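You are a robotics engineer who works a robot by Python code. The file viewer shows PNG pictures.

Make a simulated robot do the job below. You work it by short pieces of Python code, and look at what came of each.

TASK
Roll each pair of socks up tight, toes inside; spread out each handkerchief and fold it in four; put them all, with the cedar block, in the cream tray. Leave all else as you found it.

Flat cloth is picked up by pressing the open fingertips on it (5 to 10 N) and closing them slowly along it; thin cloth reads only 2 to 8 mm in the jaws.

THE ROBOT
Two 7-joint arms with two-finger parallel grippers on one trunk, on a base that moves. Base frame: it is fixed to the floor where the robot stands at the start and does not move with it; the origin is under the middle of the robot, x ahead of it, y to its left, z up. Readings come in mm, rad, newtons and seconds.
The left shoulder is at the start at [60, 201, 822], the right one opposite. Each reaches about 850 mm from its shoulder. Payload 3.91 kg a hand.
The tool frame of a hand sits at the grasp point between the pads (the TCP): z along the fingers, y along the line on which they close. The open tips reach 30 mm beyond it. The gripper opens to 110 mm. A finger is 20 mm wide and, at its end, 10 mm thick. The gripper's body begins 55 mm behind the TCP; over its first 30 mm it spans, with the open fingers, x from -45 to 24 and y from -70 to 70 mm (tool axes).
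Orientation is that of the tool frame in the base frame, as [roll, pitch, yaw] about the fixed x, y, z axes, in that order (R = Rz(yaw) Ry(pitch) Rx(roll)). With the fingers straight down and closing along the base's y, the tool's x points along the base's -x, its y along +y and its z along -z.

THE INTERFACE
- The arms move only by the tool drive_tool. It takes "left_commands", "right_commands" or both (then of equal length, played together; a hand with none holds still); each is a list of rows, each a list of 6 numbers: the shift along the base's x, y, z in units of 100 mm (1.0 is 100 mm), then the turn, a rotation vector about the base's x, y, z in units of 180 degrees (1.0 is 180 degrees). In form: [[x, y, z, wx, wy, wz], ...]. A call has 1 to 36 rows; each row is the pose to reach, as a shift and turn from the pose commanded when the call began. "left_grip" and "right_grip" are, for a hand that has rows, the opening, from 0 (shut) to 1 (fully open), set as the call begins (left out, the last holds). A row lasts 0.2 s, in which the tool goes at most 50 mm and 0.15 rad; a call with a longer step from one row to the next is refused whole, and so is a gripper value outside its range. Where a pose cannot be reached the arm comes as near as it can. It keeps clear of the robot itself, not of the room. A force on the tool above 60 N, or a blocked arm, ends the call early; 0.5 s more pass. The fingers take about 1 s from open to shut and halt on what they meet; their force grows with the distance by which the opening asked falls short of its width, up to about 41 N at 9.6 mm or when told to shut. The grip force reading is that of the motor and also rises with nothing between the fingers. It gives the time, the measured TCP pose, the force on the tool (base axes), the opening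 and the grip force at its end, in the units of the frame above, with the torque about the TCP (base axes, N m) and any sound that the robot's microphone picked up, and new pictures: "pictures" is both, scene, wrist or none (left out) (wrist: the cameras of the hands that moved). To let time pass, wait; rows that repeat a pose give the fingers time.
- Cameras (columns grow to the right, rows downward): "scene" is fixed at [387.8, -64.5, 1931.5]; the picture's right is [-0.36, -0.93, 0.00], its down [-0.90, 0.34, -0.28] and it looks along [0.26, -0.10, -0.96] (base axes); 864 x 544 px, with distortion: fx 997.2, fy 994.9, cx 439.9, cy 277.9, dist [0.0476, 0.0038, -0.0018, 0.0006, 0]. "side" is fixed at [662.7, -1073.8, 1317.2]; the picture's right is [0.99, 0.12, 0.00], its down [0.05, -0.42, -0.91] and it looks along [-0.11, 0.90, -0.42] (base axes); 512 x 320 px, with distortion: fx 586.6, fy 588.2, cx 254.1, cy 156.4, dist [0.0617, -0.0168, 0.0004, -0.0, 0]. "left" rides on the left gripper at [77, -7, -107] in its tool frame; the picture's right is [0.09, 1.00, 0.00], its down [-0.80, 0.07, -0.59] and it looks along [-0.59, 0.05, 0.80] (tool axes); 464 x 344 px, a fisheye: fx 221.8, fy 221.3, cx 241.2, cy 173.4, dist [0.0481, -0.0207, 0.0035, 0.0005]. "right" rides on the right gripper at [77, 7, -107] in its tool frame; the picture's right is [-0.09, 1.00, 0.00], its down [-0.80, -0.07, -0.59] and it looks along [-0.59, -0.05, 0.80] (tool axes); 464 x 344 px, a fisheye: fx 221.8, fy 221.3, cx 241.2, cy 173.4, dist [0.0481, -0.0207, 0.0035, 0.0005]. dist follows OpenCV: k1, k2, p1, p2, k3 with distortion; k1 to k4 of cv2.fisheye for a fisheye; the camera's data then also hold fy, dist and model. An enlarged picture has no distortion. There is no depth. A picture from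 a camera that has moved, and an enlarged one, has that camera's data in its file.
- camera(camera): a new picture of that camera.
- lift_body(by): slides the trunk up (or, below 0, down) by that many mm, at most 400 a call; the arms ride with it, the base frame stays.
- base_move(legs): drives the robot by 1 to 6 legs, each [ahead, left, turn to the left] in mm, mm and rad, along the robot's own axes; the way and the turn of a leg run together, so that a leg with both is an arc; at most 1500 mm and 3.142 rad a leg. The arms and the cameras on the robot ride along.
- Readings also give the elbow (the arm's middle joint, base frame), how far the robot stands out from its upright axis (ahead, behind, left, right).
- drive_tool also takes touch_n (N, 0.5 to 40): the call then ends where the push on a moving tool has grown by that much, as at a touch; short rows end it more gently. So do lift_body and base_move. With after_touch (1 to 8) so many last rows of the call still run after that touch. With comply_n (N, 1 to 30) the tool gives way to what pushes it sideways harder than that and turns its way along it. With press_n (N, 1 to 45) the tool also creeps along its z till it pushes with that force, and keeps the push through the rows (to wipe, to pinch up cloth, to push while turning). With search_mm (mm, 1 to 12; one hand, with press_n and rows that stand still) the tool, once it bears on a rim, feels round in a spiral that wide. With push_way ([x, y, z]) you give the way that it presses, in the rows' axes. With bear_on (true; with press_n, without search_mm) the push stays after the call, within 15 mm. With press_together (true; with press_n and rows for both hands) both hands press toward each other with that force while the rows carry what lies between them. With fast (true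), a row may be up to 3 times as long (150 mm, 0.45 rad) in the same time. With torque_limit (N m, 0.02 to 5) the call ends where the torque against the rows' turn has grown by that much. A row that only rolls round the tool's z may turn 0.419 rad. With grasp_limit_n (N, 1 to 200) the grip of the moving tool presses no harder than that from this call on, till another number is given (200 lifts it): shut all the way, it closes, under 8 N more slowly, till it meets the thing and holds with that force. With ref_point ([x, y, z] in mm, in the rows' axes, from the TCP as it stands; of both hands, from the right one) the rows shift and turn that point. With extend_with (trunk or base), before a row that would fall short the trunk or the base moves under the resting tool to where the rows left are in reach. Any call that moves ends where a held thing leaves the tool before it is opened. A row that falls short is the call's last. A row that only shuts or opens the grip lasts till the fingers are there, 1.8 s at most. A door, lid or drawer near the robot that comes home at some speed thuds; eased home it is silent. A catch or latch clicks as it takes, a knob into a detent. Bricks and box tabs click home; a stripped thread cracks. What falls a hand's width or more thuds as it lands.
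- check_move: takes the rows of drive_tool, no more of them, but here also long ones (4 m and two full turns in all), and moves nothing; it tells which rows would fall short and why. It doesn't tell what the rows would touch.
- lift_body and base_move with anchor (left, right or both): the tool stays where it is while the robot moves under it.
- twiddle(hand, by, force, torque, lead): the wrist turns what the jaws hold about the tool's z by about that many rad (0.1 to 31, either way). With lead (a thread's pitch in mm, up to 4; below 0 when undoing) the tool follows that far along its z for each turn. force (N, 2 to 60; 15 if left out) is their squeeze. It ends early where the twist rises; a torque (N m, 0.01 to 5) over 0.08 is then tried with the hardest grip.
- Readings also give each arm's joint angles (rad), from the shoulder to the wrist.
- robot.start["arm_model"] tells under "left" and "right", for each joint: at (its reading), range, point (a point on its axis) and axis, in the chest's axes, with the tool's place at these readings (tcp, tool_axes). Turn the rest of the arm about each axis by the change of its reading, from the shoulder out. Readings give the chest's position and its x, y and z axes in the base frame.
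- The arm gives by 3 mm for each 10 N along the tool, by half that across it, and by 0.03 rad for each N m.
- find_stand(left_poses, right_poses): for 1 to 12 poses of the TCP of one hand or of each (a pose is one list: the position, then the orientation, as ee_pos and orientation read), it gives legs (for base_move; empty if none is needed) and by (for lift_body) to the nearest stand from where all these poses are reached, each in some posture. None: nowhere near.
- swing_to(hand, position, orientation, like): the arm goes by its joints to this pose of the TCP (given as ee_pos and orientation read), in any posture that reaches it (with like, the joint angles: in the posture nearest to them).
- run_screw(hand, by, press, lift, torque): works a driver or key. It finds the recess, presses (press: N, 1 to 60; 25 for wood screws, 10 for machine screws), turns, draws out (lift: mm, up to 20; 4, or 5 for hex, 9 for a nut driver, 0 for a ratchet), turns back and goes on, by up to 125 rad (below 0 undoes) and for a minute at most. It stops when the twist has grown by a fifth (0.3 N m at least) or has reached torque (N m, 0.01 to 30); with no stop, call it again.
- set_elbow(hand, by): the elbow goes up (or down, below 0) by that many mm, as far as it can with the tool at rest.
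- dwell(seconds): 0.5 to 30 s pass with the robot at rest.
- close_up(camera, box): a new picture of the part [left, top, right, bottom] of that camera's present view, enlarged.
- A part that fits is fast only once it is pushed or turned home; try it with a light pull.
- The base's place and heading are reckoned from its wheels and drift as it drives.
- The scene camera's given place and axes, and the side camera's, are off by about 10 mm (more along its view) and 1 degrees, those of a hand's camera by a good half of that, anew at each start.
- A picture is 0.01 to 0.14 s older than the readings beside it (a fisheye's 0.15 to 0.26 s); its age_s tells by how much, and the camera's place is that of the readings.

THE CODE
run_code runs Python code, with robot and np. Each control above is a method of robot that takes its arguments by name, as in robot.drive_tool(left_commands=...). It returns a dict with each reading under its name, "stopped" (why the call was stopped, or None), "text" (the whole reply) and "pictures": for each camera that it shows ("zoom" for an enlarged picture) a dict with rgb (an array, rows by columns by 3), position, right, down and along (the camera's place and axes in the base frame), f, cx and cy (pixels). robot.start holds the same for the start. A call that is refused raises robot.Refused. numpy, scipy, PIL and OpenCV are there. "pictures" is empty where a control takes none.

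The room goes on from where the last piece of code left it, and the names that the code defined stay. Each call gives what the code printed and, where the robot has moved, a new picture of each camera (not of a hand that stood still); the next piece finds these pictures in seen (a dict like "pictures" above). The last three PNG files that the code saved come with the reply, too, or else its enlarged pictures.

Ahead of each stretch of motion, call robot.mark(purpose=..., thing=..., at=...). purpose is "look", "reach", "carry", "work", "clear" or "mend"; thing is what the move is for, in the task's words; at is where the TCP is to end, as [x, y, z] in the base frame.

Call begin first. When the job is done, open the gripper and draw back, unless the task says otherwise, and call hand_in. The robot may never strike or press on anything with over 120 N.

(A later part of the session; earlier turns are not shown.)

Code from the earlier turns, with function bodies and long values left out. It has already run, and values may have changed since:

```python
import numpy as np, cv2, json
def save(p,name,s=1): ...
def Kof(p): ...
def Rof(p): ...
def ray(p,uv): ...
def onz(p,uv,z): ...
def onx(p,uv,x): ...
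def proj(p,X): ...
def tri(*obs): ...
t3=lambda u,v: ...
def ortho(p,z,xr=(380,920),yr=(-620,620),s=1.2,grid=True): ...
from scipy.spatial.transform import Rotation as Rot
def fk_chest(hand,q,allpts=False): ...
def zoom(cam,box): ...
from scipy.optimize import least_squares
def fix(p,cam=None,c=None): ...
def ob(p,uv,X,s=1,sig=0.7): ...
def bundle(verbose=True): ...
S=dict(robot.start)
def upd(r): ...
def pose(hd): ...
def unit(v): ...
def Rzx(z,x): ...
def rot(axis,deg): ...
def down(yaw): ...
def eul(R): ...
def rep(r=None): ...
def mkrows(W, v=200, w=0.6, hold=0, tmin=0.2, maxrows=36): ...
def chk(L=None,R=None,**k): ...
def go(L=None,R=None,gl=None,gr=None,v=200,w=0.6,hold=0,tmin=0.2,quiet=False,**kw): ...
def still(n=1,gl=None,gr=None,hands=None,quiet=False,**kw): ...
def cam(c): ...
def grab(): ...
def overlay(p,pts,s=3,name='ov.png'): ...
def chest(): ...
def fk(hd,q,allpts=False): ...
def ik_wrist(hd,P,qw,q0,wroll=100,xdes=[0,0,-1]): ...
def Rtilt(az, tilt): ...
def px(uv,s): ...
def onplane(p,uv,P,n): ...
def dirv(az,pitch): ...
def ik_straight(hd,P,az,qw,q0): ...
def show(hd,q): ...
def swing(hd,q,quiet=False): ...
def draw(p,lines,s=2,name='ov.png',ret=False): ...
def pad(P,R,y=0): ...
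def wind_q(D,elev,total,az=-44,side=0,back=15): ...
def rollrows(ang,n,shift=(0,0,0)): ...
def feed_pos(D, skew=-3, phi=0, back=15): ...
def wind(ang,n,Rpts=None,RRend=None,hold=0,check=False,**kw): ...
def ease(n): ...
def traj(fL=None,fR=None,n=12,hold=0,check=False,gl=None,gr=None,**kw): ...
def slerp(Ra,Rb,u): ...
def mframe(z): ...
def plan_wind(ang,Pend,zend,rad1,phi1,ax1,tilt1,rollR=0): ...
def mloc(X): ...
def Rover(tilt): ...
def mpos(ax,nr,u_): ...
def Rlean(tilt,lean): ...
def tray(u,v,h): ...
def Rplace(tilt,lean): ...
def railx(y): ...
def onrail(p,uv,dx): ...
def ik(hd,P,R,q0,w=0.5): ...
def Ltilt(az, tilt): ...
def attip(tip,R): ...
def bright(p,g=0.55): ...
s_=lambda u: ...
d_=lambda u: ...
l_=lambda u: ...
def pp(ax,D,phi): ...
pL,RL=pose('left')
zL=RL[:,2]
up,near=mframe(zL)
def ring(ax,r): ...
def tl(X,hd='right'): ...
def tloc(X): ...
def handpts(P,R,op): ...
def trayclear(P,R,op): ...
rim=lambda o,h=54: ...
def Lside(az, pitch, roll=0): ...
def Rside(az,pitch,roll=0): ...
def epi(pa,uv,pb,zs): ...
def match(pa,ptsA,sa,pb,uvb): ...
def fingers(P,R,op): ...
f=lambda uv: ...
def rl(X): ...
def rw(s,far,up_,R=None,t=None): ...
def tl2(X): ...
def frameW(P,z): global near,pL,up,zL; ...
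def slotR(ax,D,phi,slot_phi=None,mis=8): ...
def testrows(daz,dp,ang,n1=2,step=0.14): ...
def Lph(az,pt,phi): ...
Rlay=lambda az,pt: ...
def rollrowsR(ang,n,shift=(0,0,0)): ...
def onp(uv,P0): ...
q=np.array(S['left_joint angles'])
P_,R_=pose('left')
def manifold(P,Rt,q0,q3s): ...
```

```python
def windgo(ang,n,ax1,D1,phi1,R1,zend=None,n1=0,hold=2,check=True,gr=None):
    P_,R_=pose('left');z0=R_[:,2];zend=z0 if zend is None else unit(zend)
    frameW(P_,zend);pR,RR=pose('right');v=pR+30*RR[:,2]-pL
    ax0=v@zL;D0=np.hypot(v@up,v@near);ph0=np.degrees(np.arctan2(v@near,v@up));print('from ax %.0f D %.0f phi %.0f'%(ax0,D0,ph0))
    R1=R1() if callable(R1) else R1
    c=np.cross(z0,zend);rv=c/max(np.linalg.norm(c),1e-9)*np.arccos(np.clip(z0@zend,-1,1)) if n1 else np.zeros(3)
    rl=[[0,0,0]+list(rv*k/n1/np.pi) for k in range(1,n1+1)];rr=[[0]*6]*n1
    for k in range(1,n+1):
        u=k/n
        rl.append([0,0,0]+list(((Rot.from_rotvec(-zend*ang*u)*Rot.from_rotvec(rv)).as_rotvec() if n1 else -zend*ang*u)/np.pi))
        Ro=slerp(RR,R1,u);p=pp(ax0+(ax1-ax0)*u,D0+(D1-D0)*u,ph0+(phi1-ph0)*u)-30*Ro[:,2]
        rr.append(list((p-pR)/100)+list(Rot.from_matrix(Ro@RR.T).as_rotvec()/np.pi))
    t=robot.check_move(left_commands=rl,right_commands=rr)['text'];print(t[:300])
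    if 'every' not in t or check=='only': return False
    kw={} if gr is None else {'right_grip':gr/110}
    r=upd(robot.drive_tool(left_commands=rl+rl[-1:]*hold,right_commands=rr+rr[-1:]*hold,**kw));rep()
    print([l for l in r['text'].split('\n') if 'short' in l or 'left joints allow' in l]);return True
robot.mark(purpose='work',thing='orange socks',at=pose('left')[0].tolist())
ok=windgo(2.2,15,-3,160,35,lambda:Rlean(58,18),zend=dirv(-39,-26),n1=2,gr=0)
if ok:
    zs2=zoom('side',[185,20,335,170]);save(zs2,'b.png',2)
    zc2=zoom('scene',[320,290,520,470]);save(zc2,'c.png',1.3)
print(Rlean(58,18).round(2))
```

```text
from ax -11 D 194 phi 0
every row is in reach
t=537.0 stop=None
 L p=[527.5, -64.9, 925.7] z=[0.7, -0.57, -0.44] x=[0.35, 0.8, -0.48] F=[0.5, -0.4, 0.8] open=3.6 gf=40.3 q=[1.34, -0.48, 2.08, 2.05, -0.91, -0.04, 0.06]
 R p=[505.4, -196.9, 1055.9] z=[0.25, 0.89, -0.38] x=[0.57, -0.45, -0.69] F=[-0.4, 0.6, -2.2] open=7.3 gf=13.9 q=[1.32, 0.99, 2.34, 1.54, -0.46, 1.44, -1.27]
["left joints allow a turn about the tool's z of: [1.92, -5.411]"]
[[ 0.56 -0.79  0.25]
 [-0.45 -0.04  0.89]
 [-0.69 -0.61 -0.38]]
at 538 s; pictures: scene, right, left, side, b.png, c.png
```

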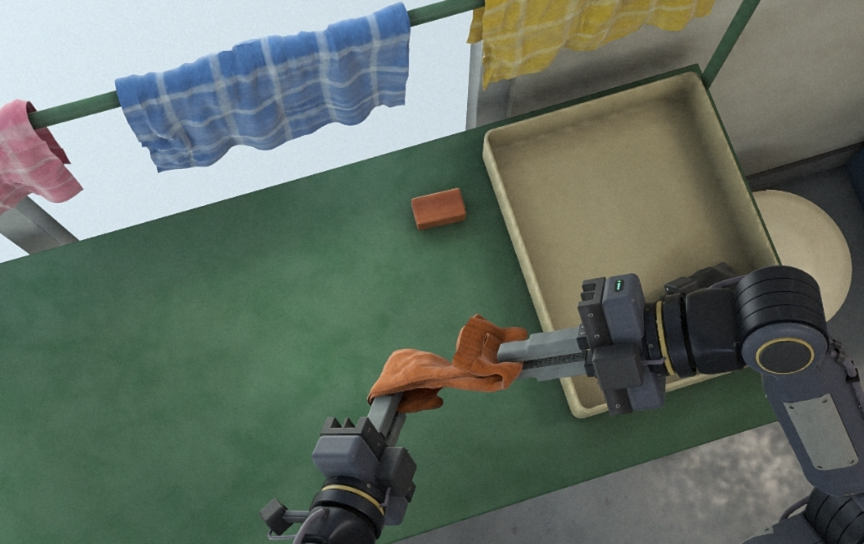

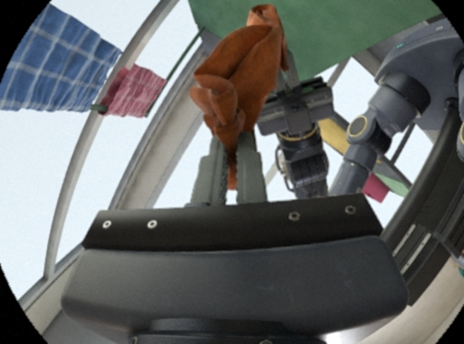

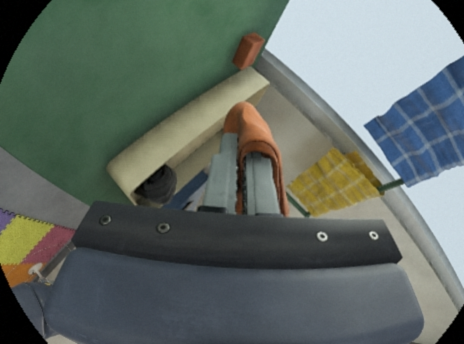

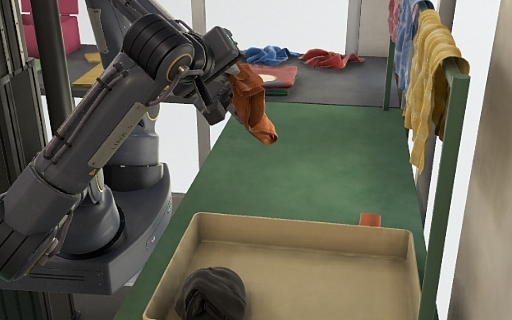

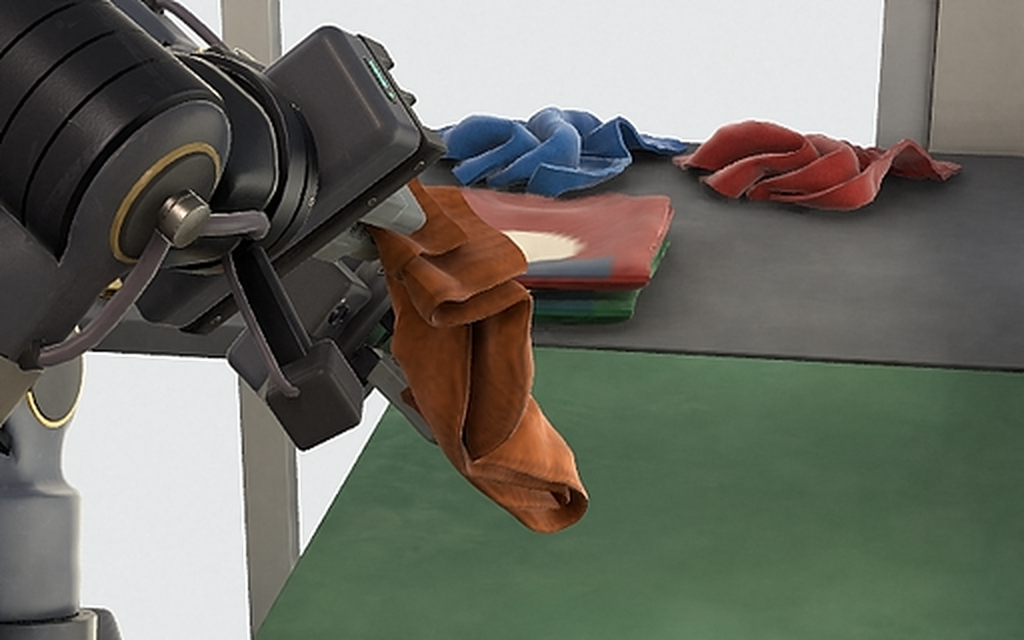

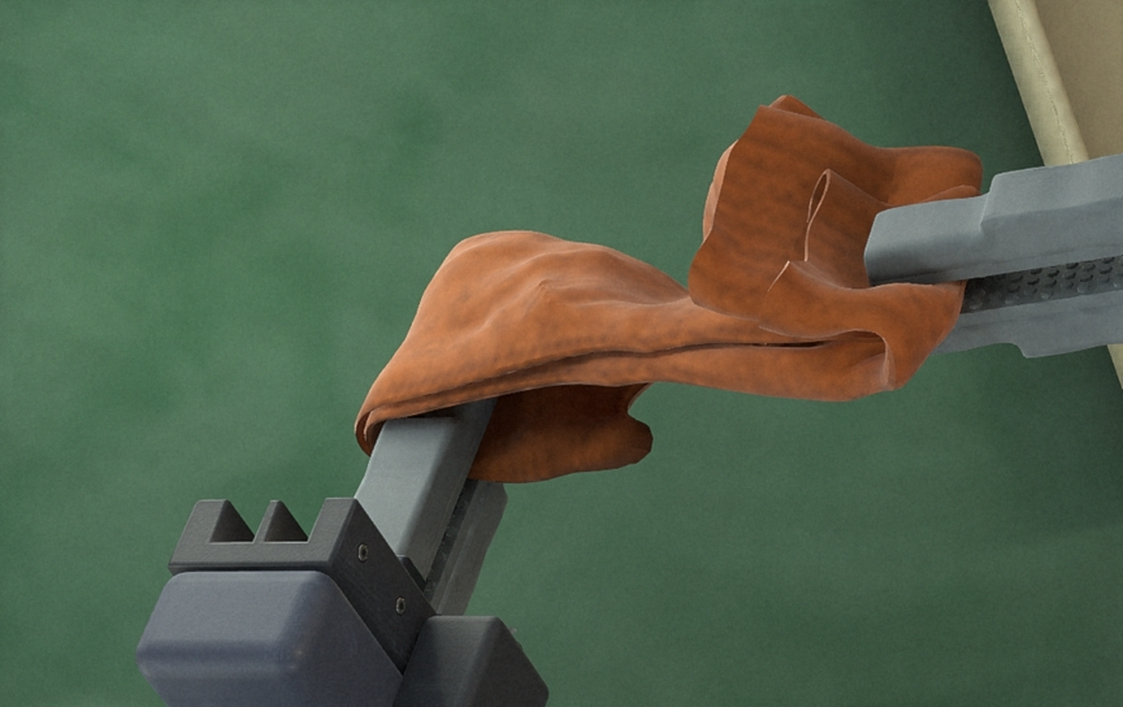

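```python
ok=windgo(2.2,10,-2,119,52,lambda:Rlean(62,-12))
if ok:
    zs2=zoom('side',[195,30,335,170]);save(zs2,'b.png',2)
    zc2=zoom('scene',[330,300,510,460]);save(zc2,'c.png',1.3)
```

```text
from ax -3 D 159 phi 35
every row is in reach
t=541.2 stop=None
 L p=[527.0, -64.6, 926.6] z=[0.7, -0.56, -0.44] x=[-0.71, -0.62, -0.33] F=[-0.2, -0.8, 0.6] open=4.0 gf=41.3 q=[1.38, -0.45, 2.13, 2.05, 0.22, -0.02, 1.11]
 R p=[477.2, -179.1, 1006.3] z=[0.47, 0.76, -0.46] x=[0.75, -0.61, -0.24] F=[0.5, 0.6, -1.8] open=7.3 gf=14.0 q=[1.47, 1.07, 2.5, 1.88, -0.72, 1.31, -1.48]
["left joints allow a turn about the tool's z of: [4.014, -3.142]"]
at 541 s; pictures: scene, right, left, side, b.png, c.png
```

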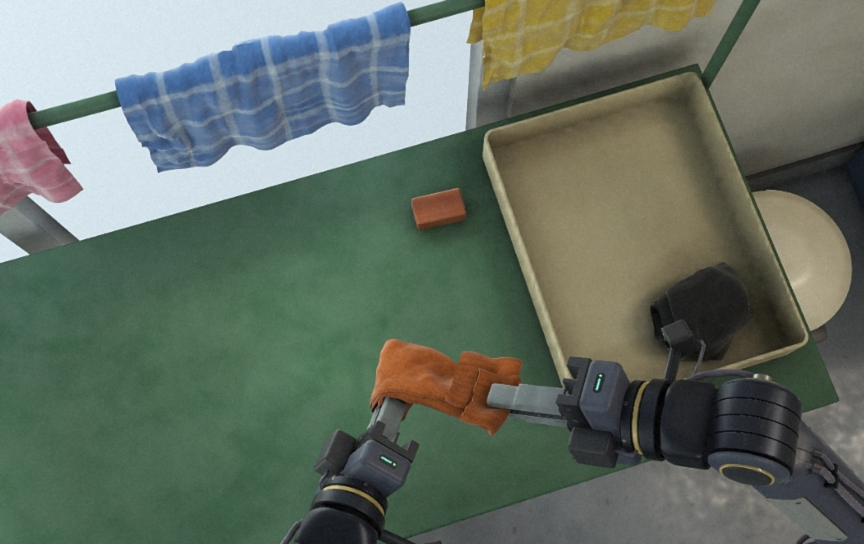

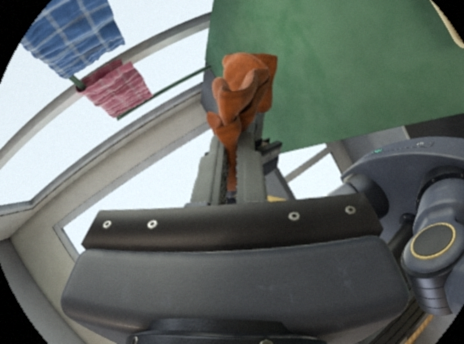

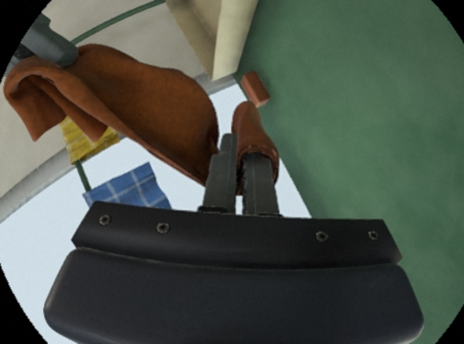

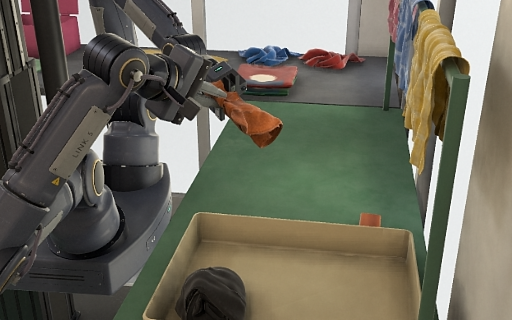

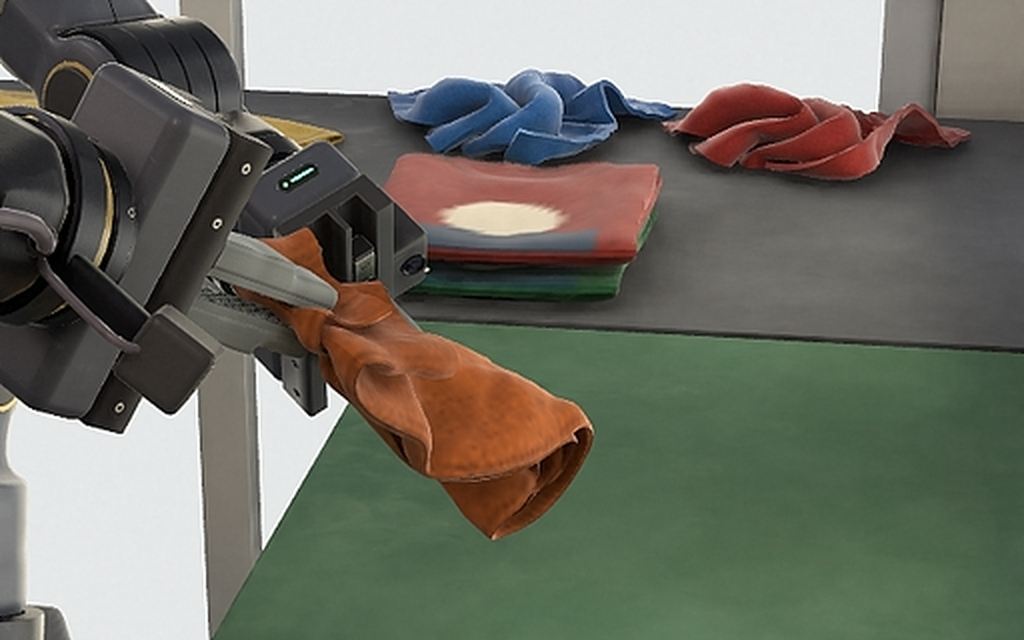

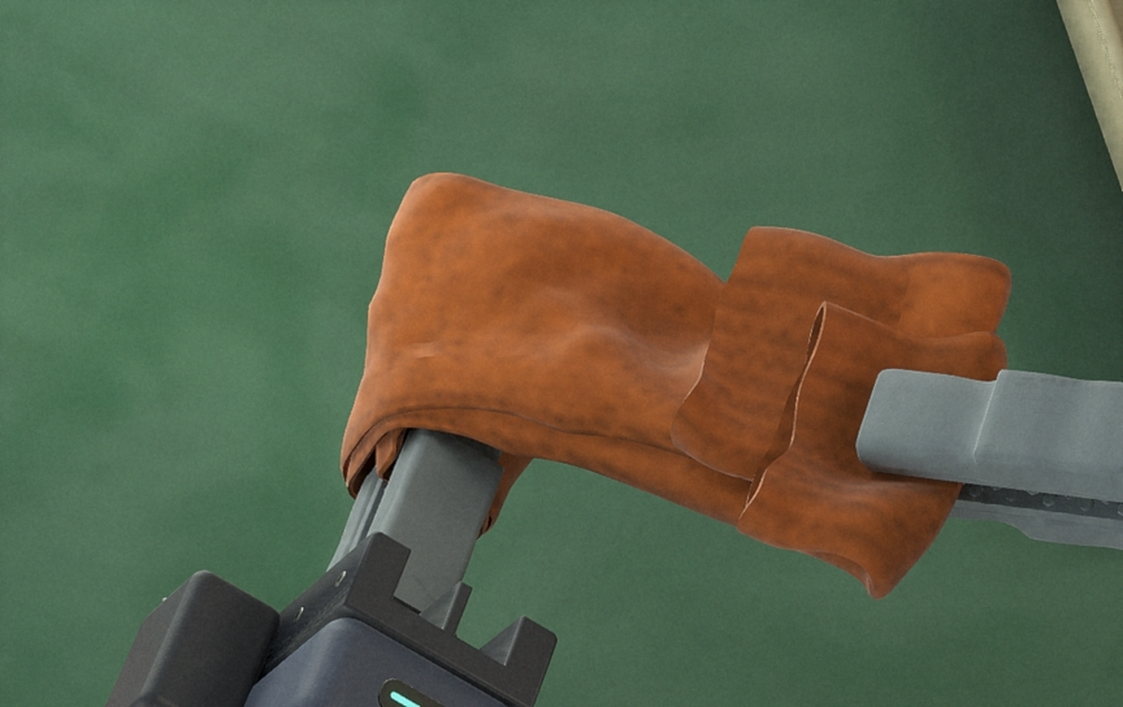

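```python
ok=windgo(2.0,8,12,77,66,lambda:Rlean(68,-10))
if ok:
    zs2=zoom('side',[195,50,325,170]);save(zs2,'b.png',2)
    zc2=zoom('scene',[340,305,500,455]);save(zc2,'c.png',1.3)
```

```text
from ax -2 D 119 phi 52
every row is in reach
t=543.5 stop=None
 L p=[526.4, -65.5, 926.1] z=[0.7, -0.56, -0.44] x=[0.38, -0.23, 0.89] F=[-0.8, -1.8, 0.1] open=3.6 gf=41.0 q=[1.4, -0.43, 2.17, 2.04, 1.25, -0.03, 2.08]
 R p=[487.2, -157.9, 961.1] z=[0.5, 0.79, -0.36] x=[0.75, -0.6, -0.28] F=[1.0, 1.9, -1.3] open=7.3 gf=13.8 q=[1.49, 1.2, 2.42, 2.07, -0.81, 1.11, -1.45]
["left joints allow a turn about the tool's z of: [6.283, -2.443]"]
at 544 s; pictures: scene, right, left, side, b.png, c.png
```

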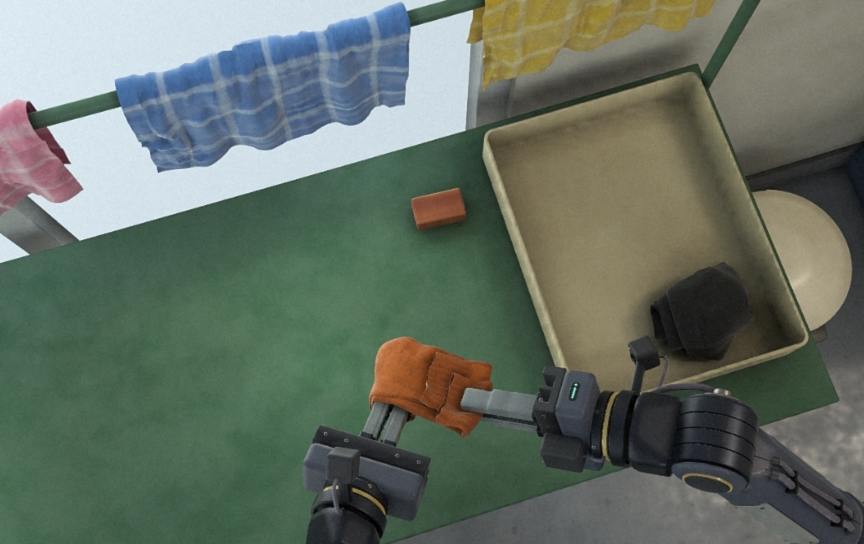

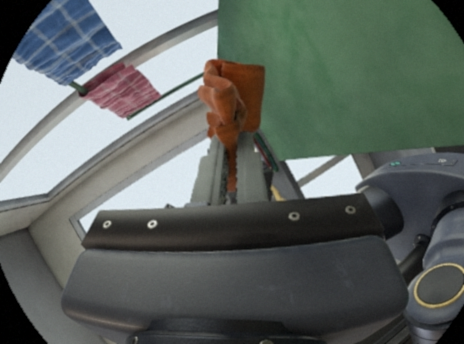

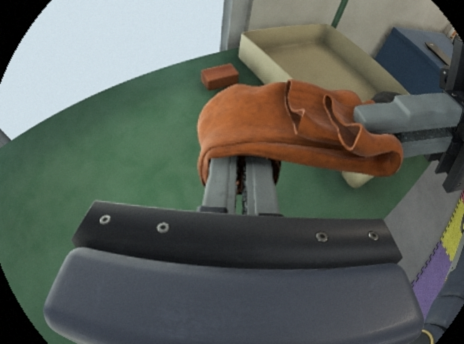

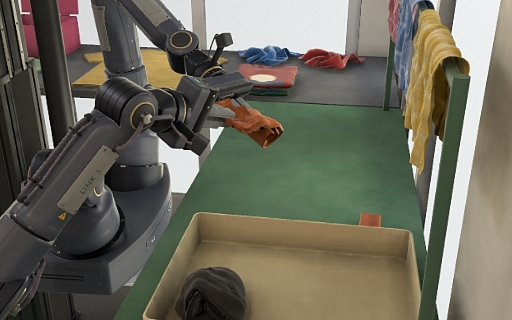

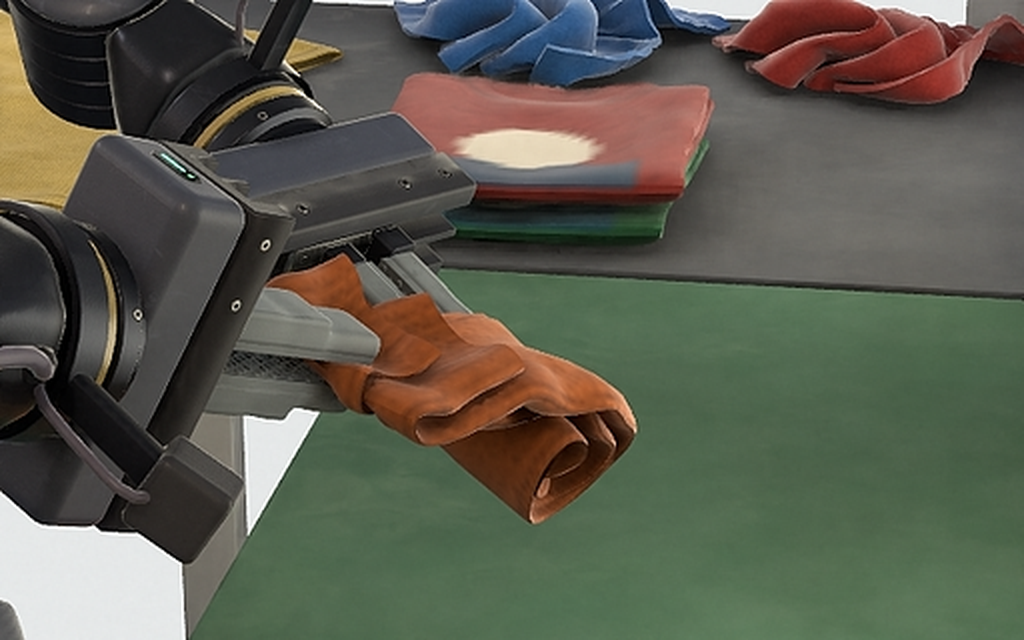

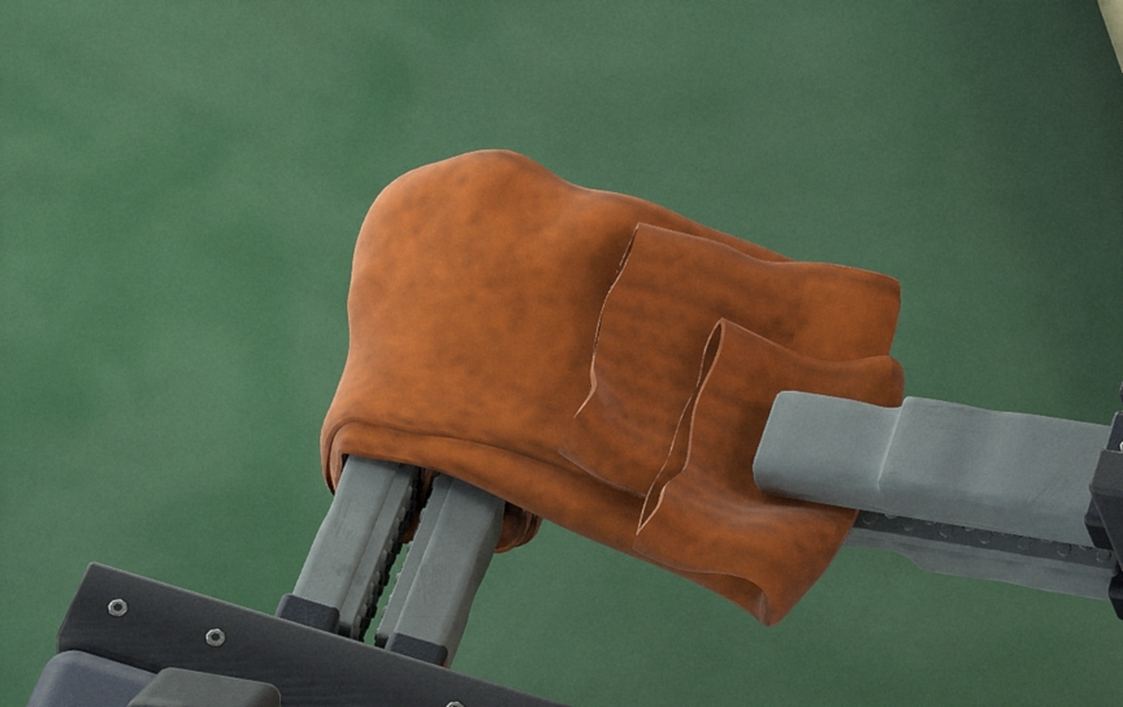

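```python
ok=windgo(1.35,6,22,48,72,lambda:Rlean(62,-6))
if ok:
    zs2=zoom('side',[205,70,315,170]);save(zs2,'b.png',2)
    zc2=zoom('scene',[345,315,485,445]);save(zc2,'c.png',1.3)
    zr=zoom('right',[150,20,320,200]);save(zr,'a.png',1.6)
```

```text
from ax 11 D 76 phi 65
every row is in reach
t=545.3 stop=None
 L p=[525.1, -67.2, 924.1] z=[0.7, -0.56, -0.45] x=[0.68, 0.72, 0.16] F=[-3.5, -6.1, -0.1] open=3.6 gf=41.0 q=[1.37, -0.46, 2.12, 2.04, 1.94, 0.0, 2.75]
 R p=[506.8, -140.9, 943.2] z=[0.43, 0.8, -0.43] x=[0.74, -0.58, -0.35] F=[3.6, 5.8, 2.8] open=7.3 gf=15.5 q=[1.41, 1.16, 2.3, 2.03, -0.81, 1.12, -1.43]
["left joints allow a turn about the tool's z of: [6.283, -1.047]"]
at 547 s; pictures: scene, right, left, side, b.png, c.png, a.png
```

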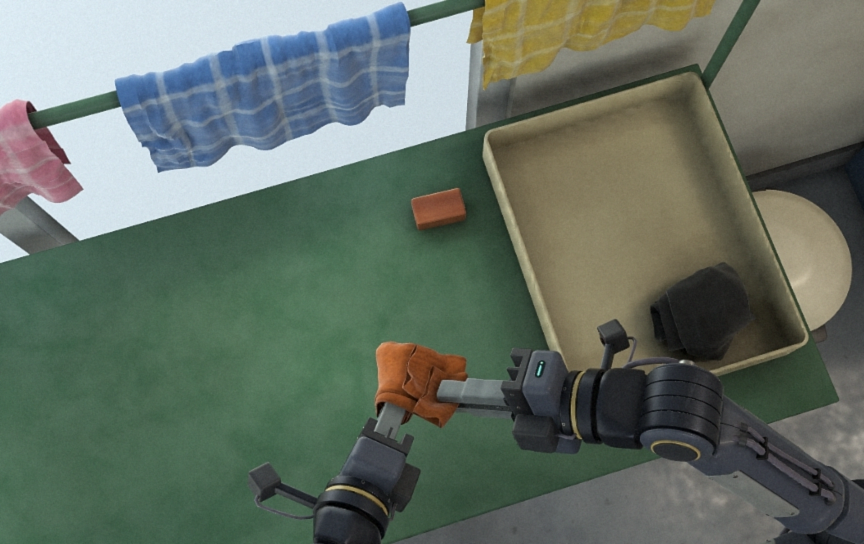

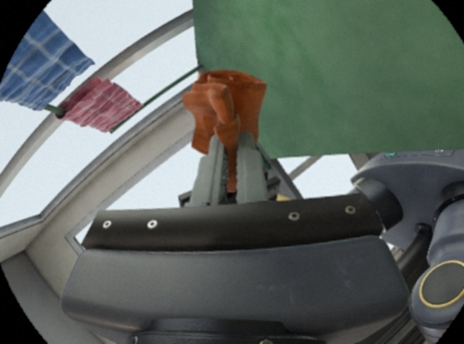

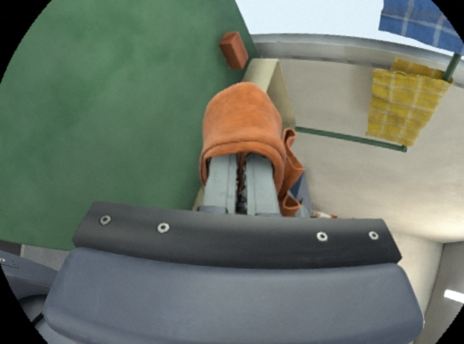

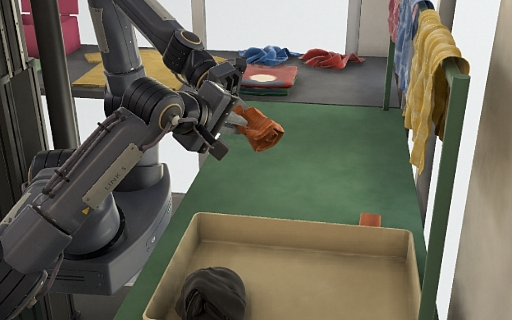

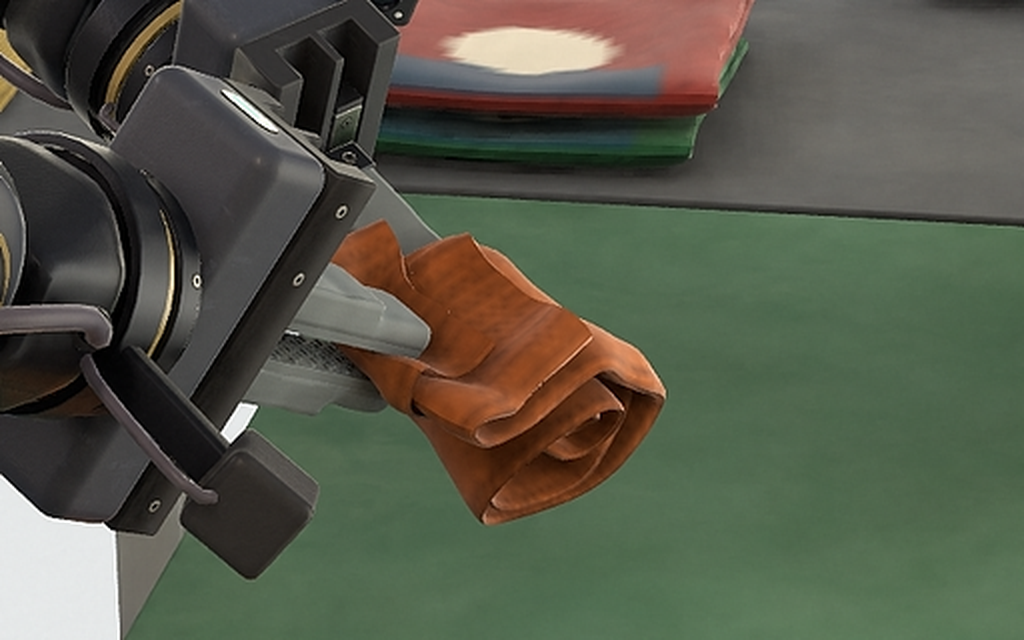

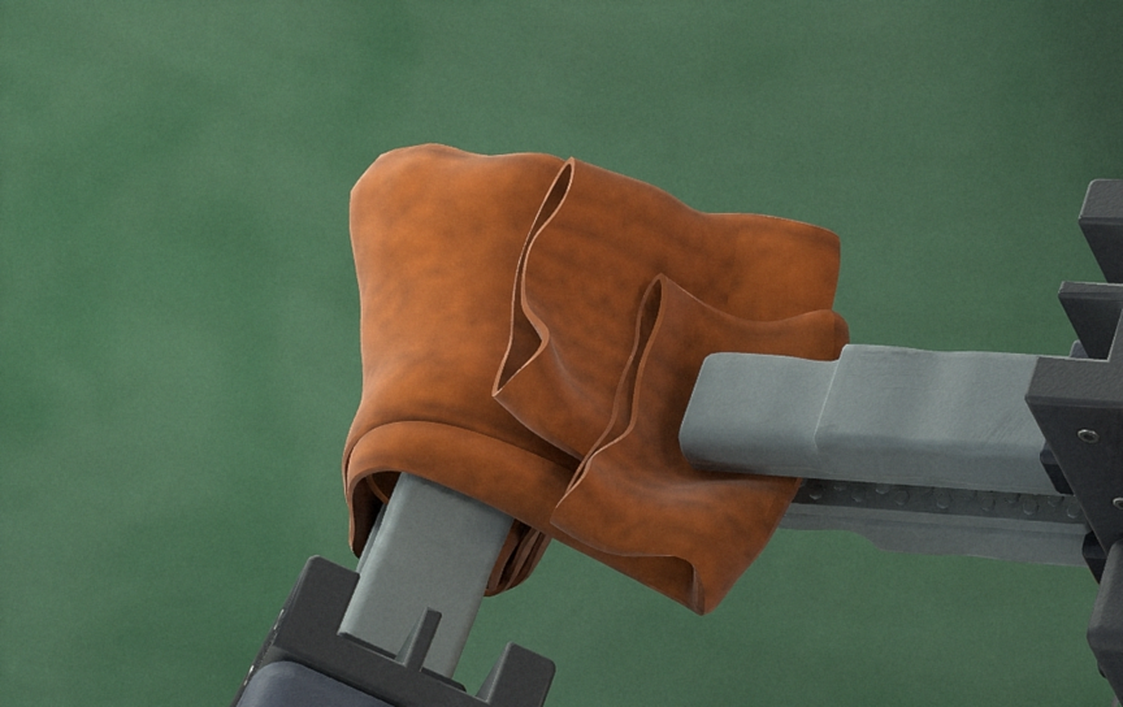

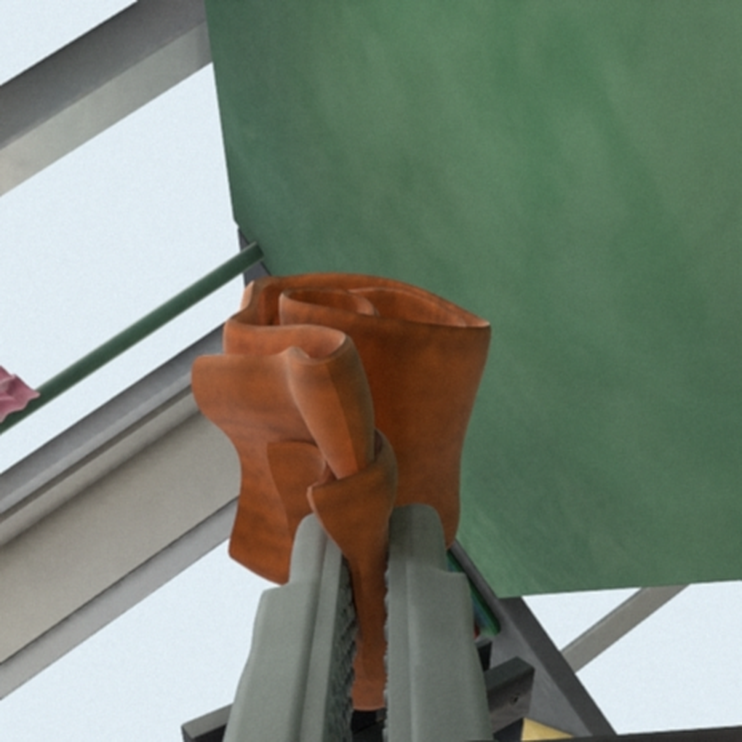

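```python
pR,RR=pose('right');P_,R_=pose('left');frameW((527,-65,926),dirv(-39,-26))
W=[(pR+2*RR[:,2],RR),(pR-30*RR[:,2]+3*zL,RR),(pR-58*RR[:,2]+8*zL+4*up,RR)]
r=chk(R=W,v=[4,45,60])
if 'every' in r['text']:
    robot.mark(purpose='work',thing='orange socks',at=W[-1][0].tolist())
    go(R=W,gr=13,v=[4,45,60],hold=2)
    zs2=zoom('side',[205,70,315,170]);save(zs2,'b.png',2)
    zc2=zoom('scene',[345,315,505,455]);save(zc2,'c.png',1.3)
    zr=zoom('right',[150,20,320,200]);save(zr,'a.png',1.6)
```

```text
10 rows: every row is in reach
t=552.7 stop=None
 L p=[527.4, -64.7, 925.8] z=[0.7, -0.55, -0.45] x=[0.67, 0.72, 0.16] F=[1.1, 0.2, 0.0] open=3.6 gf=40.9 q=[1.36, -0.46, 2.12, 2.04, 1.94, 0.0, 2.74]
 R p=[487.7, -194.5, 967.4] z=[0.43, 0.79, -0.44] x=[0.74, -0.59, -0.34] F=[-0.7, -0.3, -1.1] open=13.2 gf=0.0 q=[1.49, 1.18, 2.42, 1.91, -0.71, 1.31, -1.51]
at 553 s; pictures: scene, right, side, b.png, c.png, a.png
```

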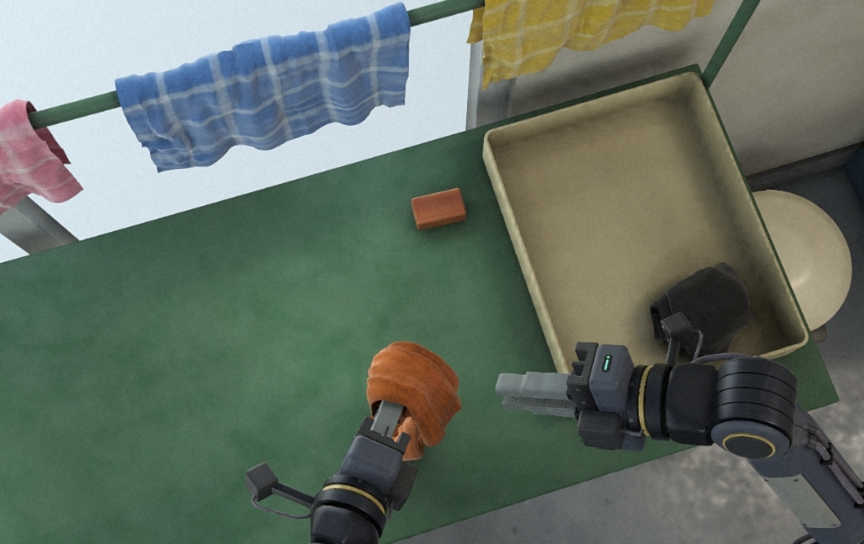

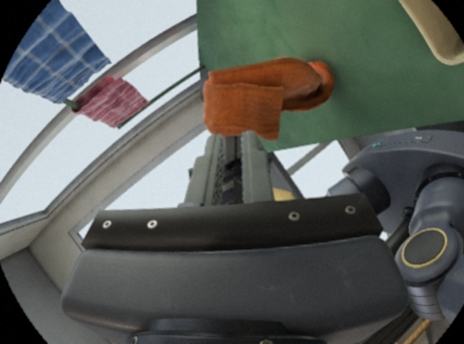

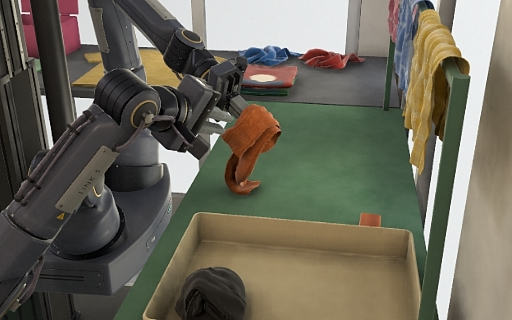

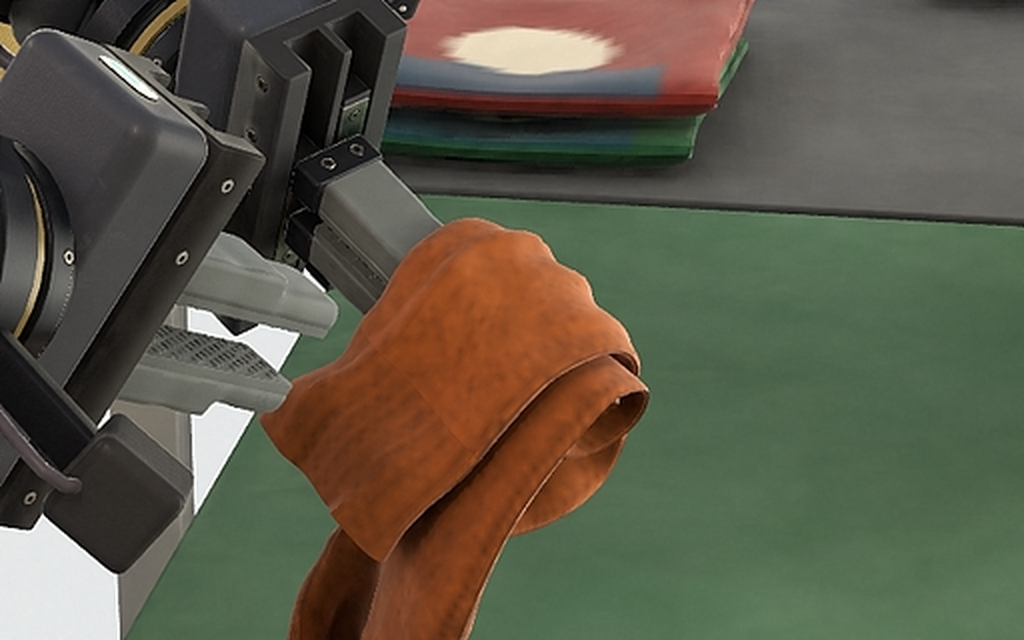

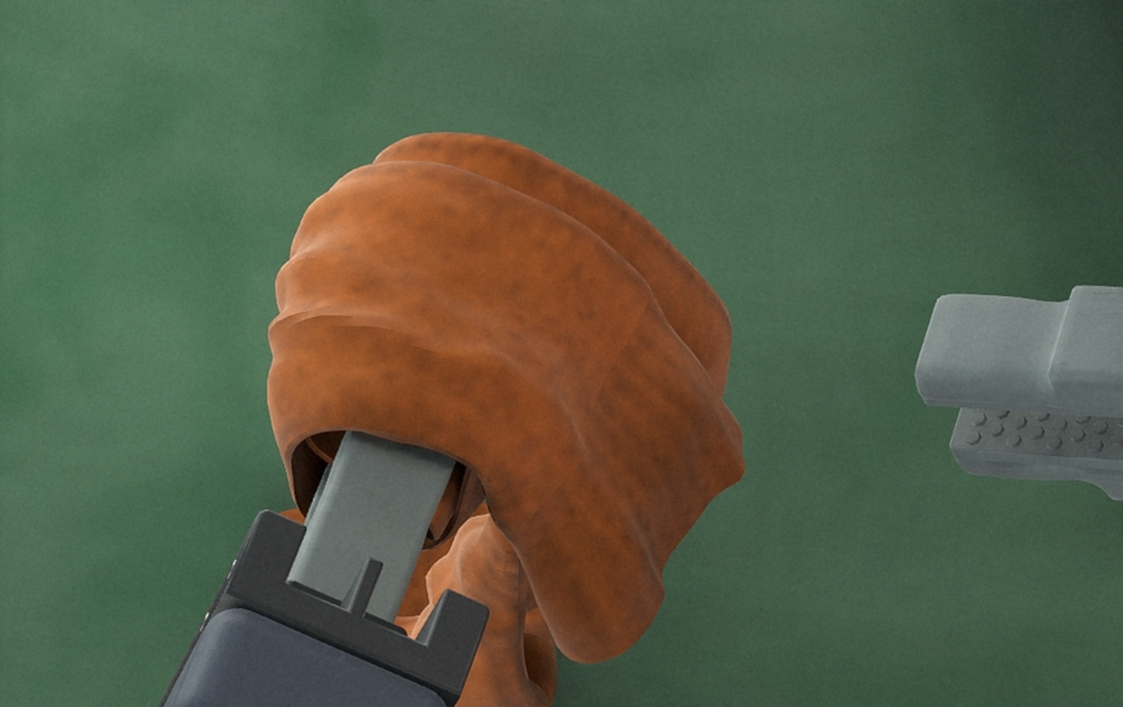

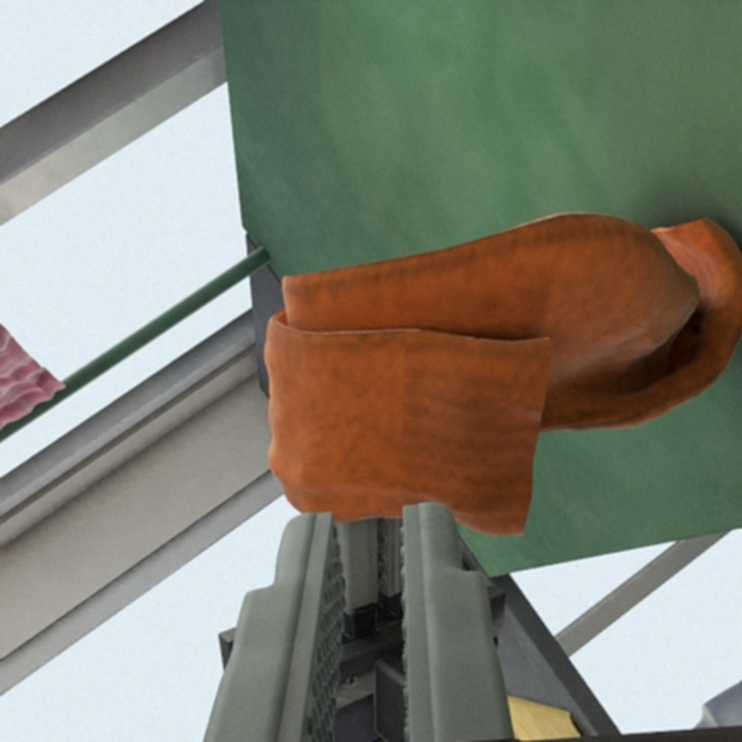

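```python
zs=zoom('side',[195,90,315,210]);save(zs,'b.png',2)
zr=zoom('right',[190,30,360,160]);save(zr,'a.png',2)
zl=cam('left');save(zl,'c.png',2)
```

```text
at 553 s; pictures: b.png, a.png, c.png
```

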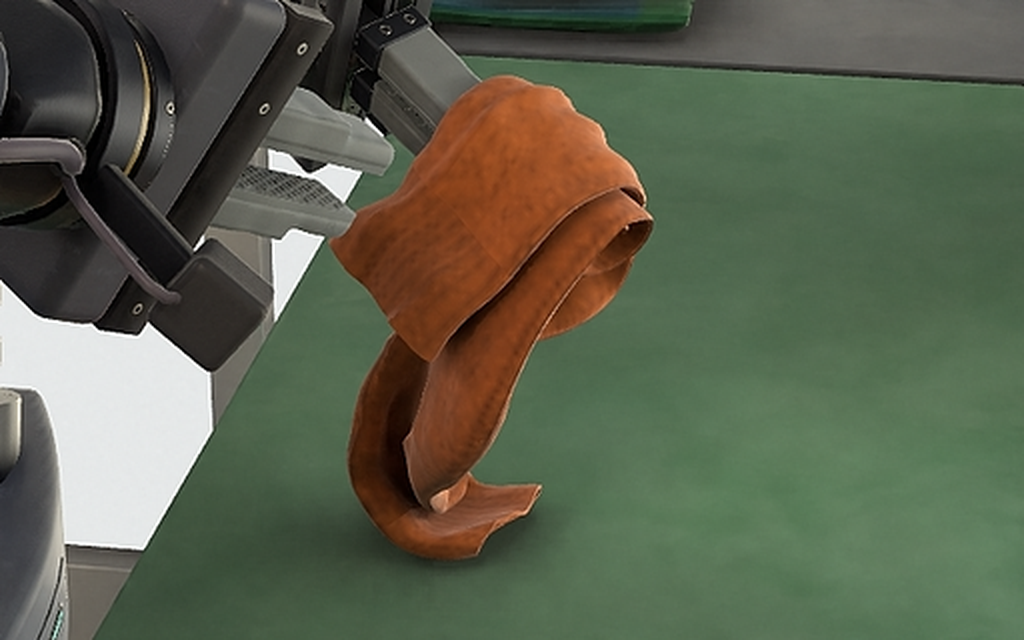

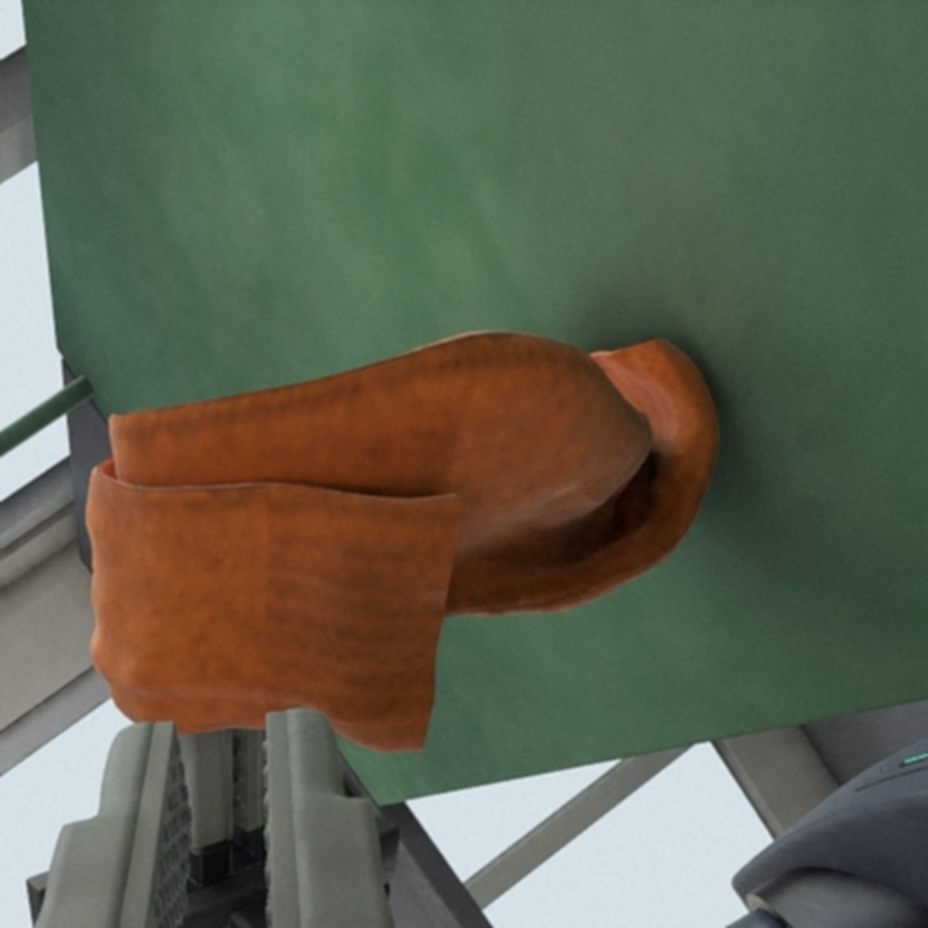

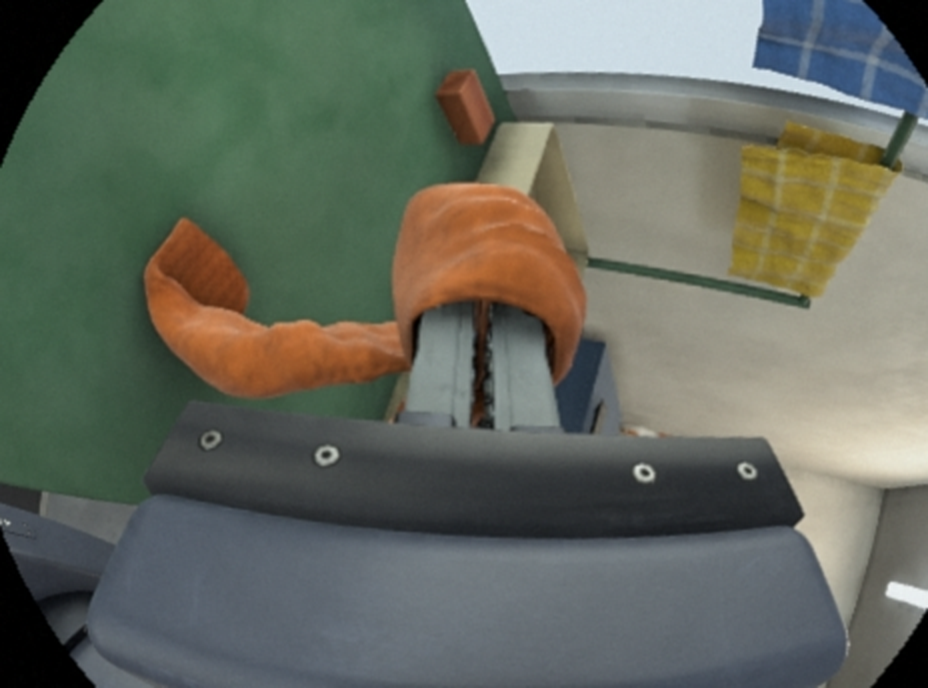

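```python
zl2=zoom('left',[55,95,205,215]);save(zl2,'a.png',2)
zs2=zoom('side',[215,160,275,205]);save(zs2,'b.png',2)
fs,fl=fix(zs),fix(zl)
for a_,b_ in [((475,557),(185,220)),((540,487),(248,303)),((540,487),(185,220)),((475,557),(248,303))]:
    X,e=tri((fs,px(a_,2)),(fl,px(b_,2)));print(X,e,mloc(X))
```

```text
[539.2 -51.5 755.1] [14.9, 14.9] [  76.  -18. -153.]
[538.9 -78.7 795.8] [13.4, 13.4] [  73.    3. -109.]
[548.6 -39.8 776.9] [0.6, 0.6] [  66.  -33. -134.]
[529.1 -94.6 775.1] [1.1, 1.1] [  84.   22. -127.]
at 553 s; pictures: a.png, b.png
```

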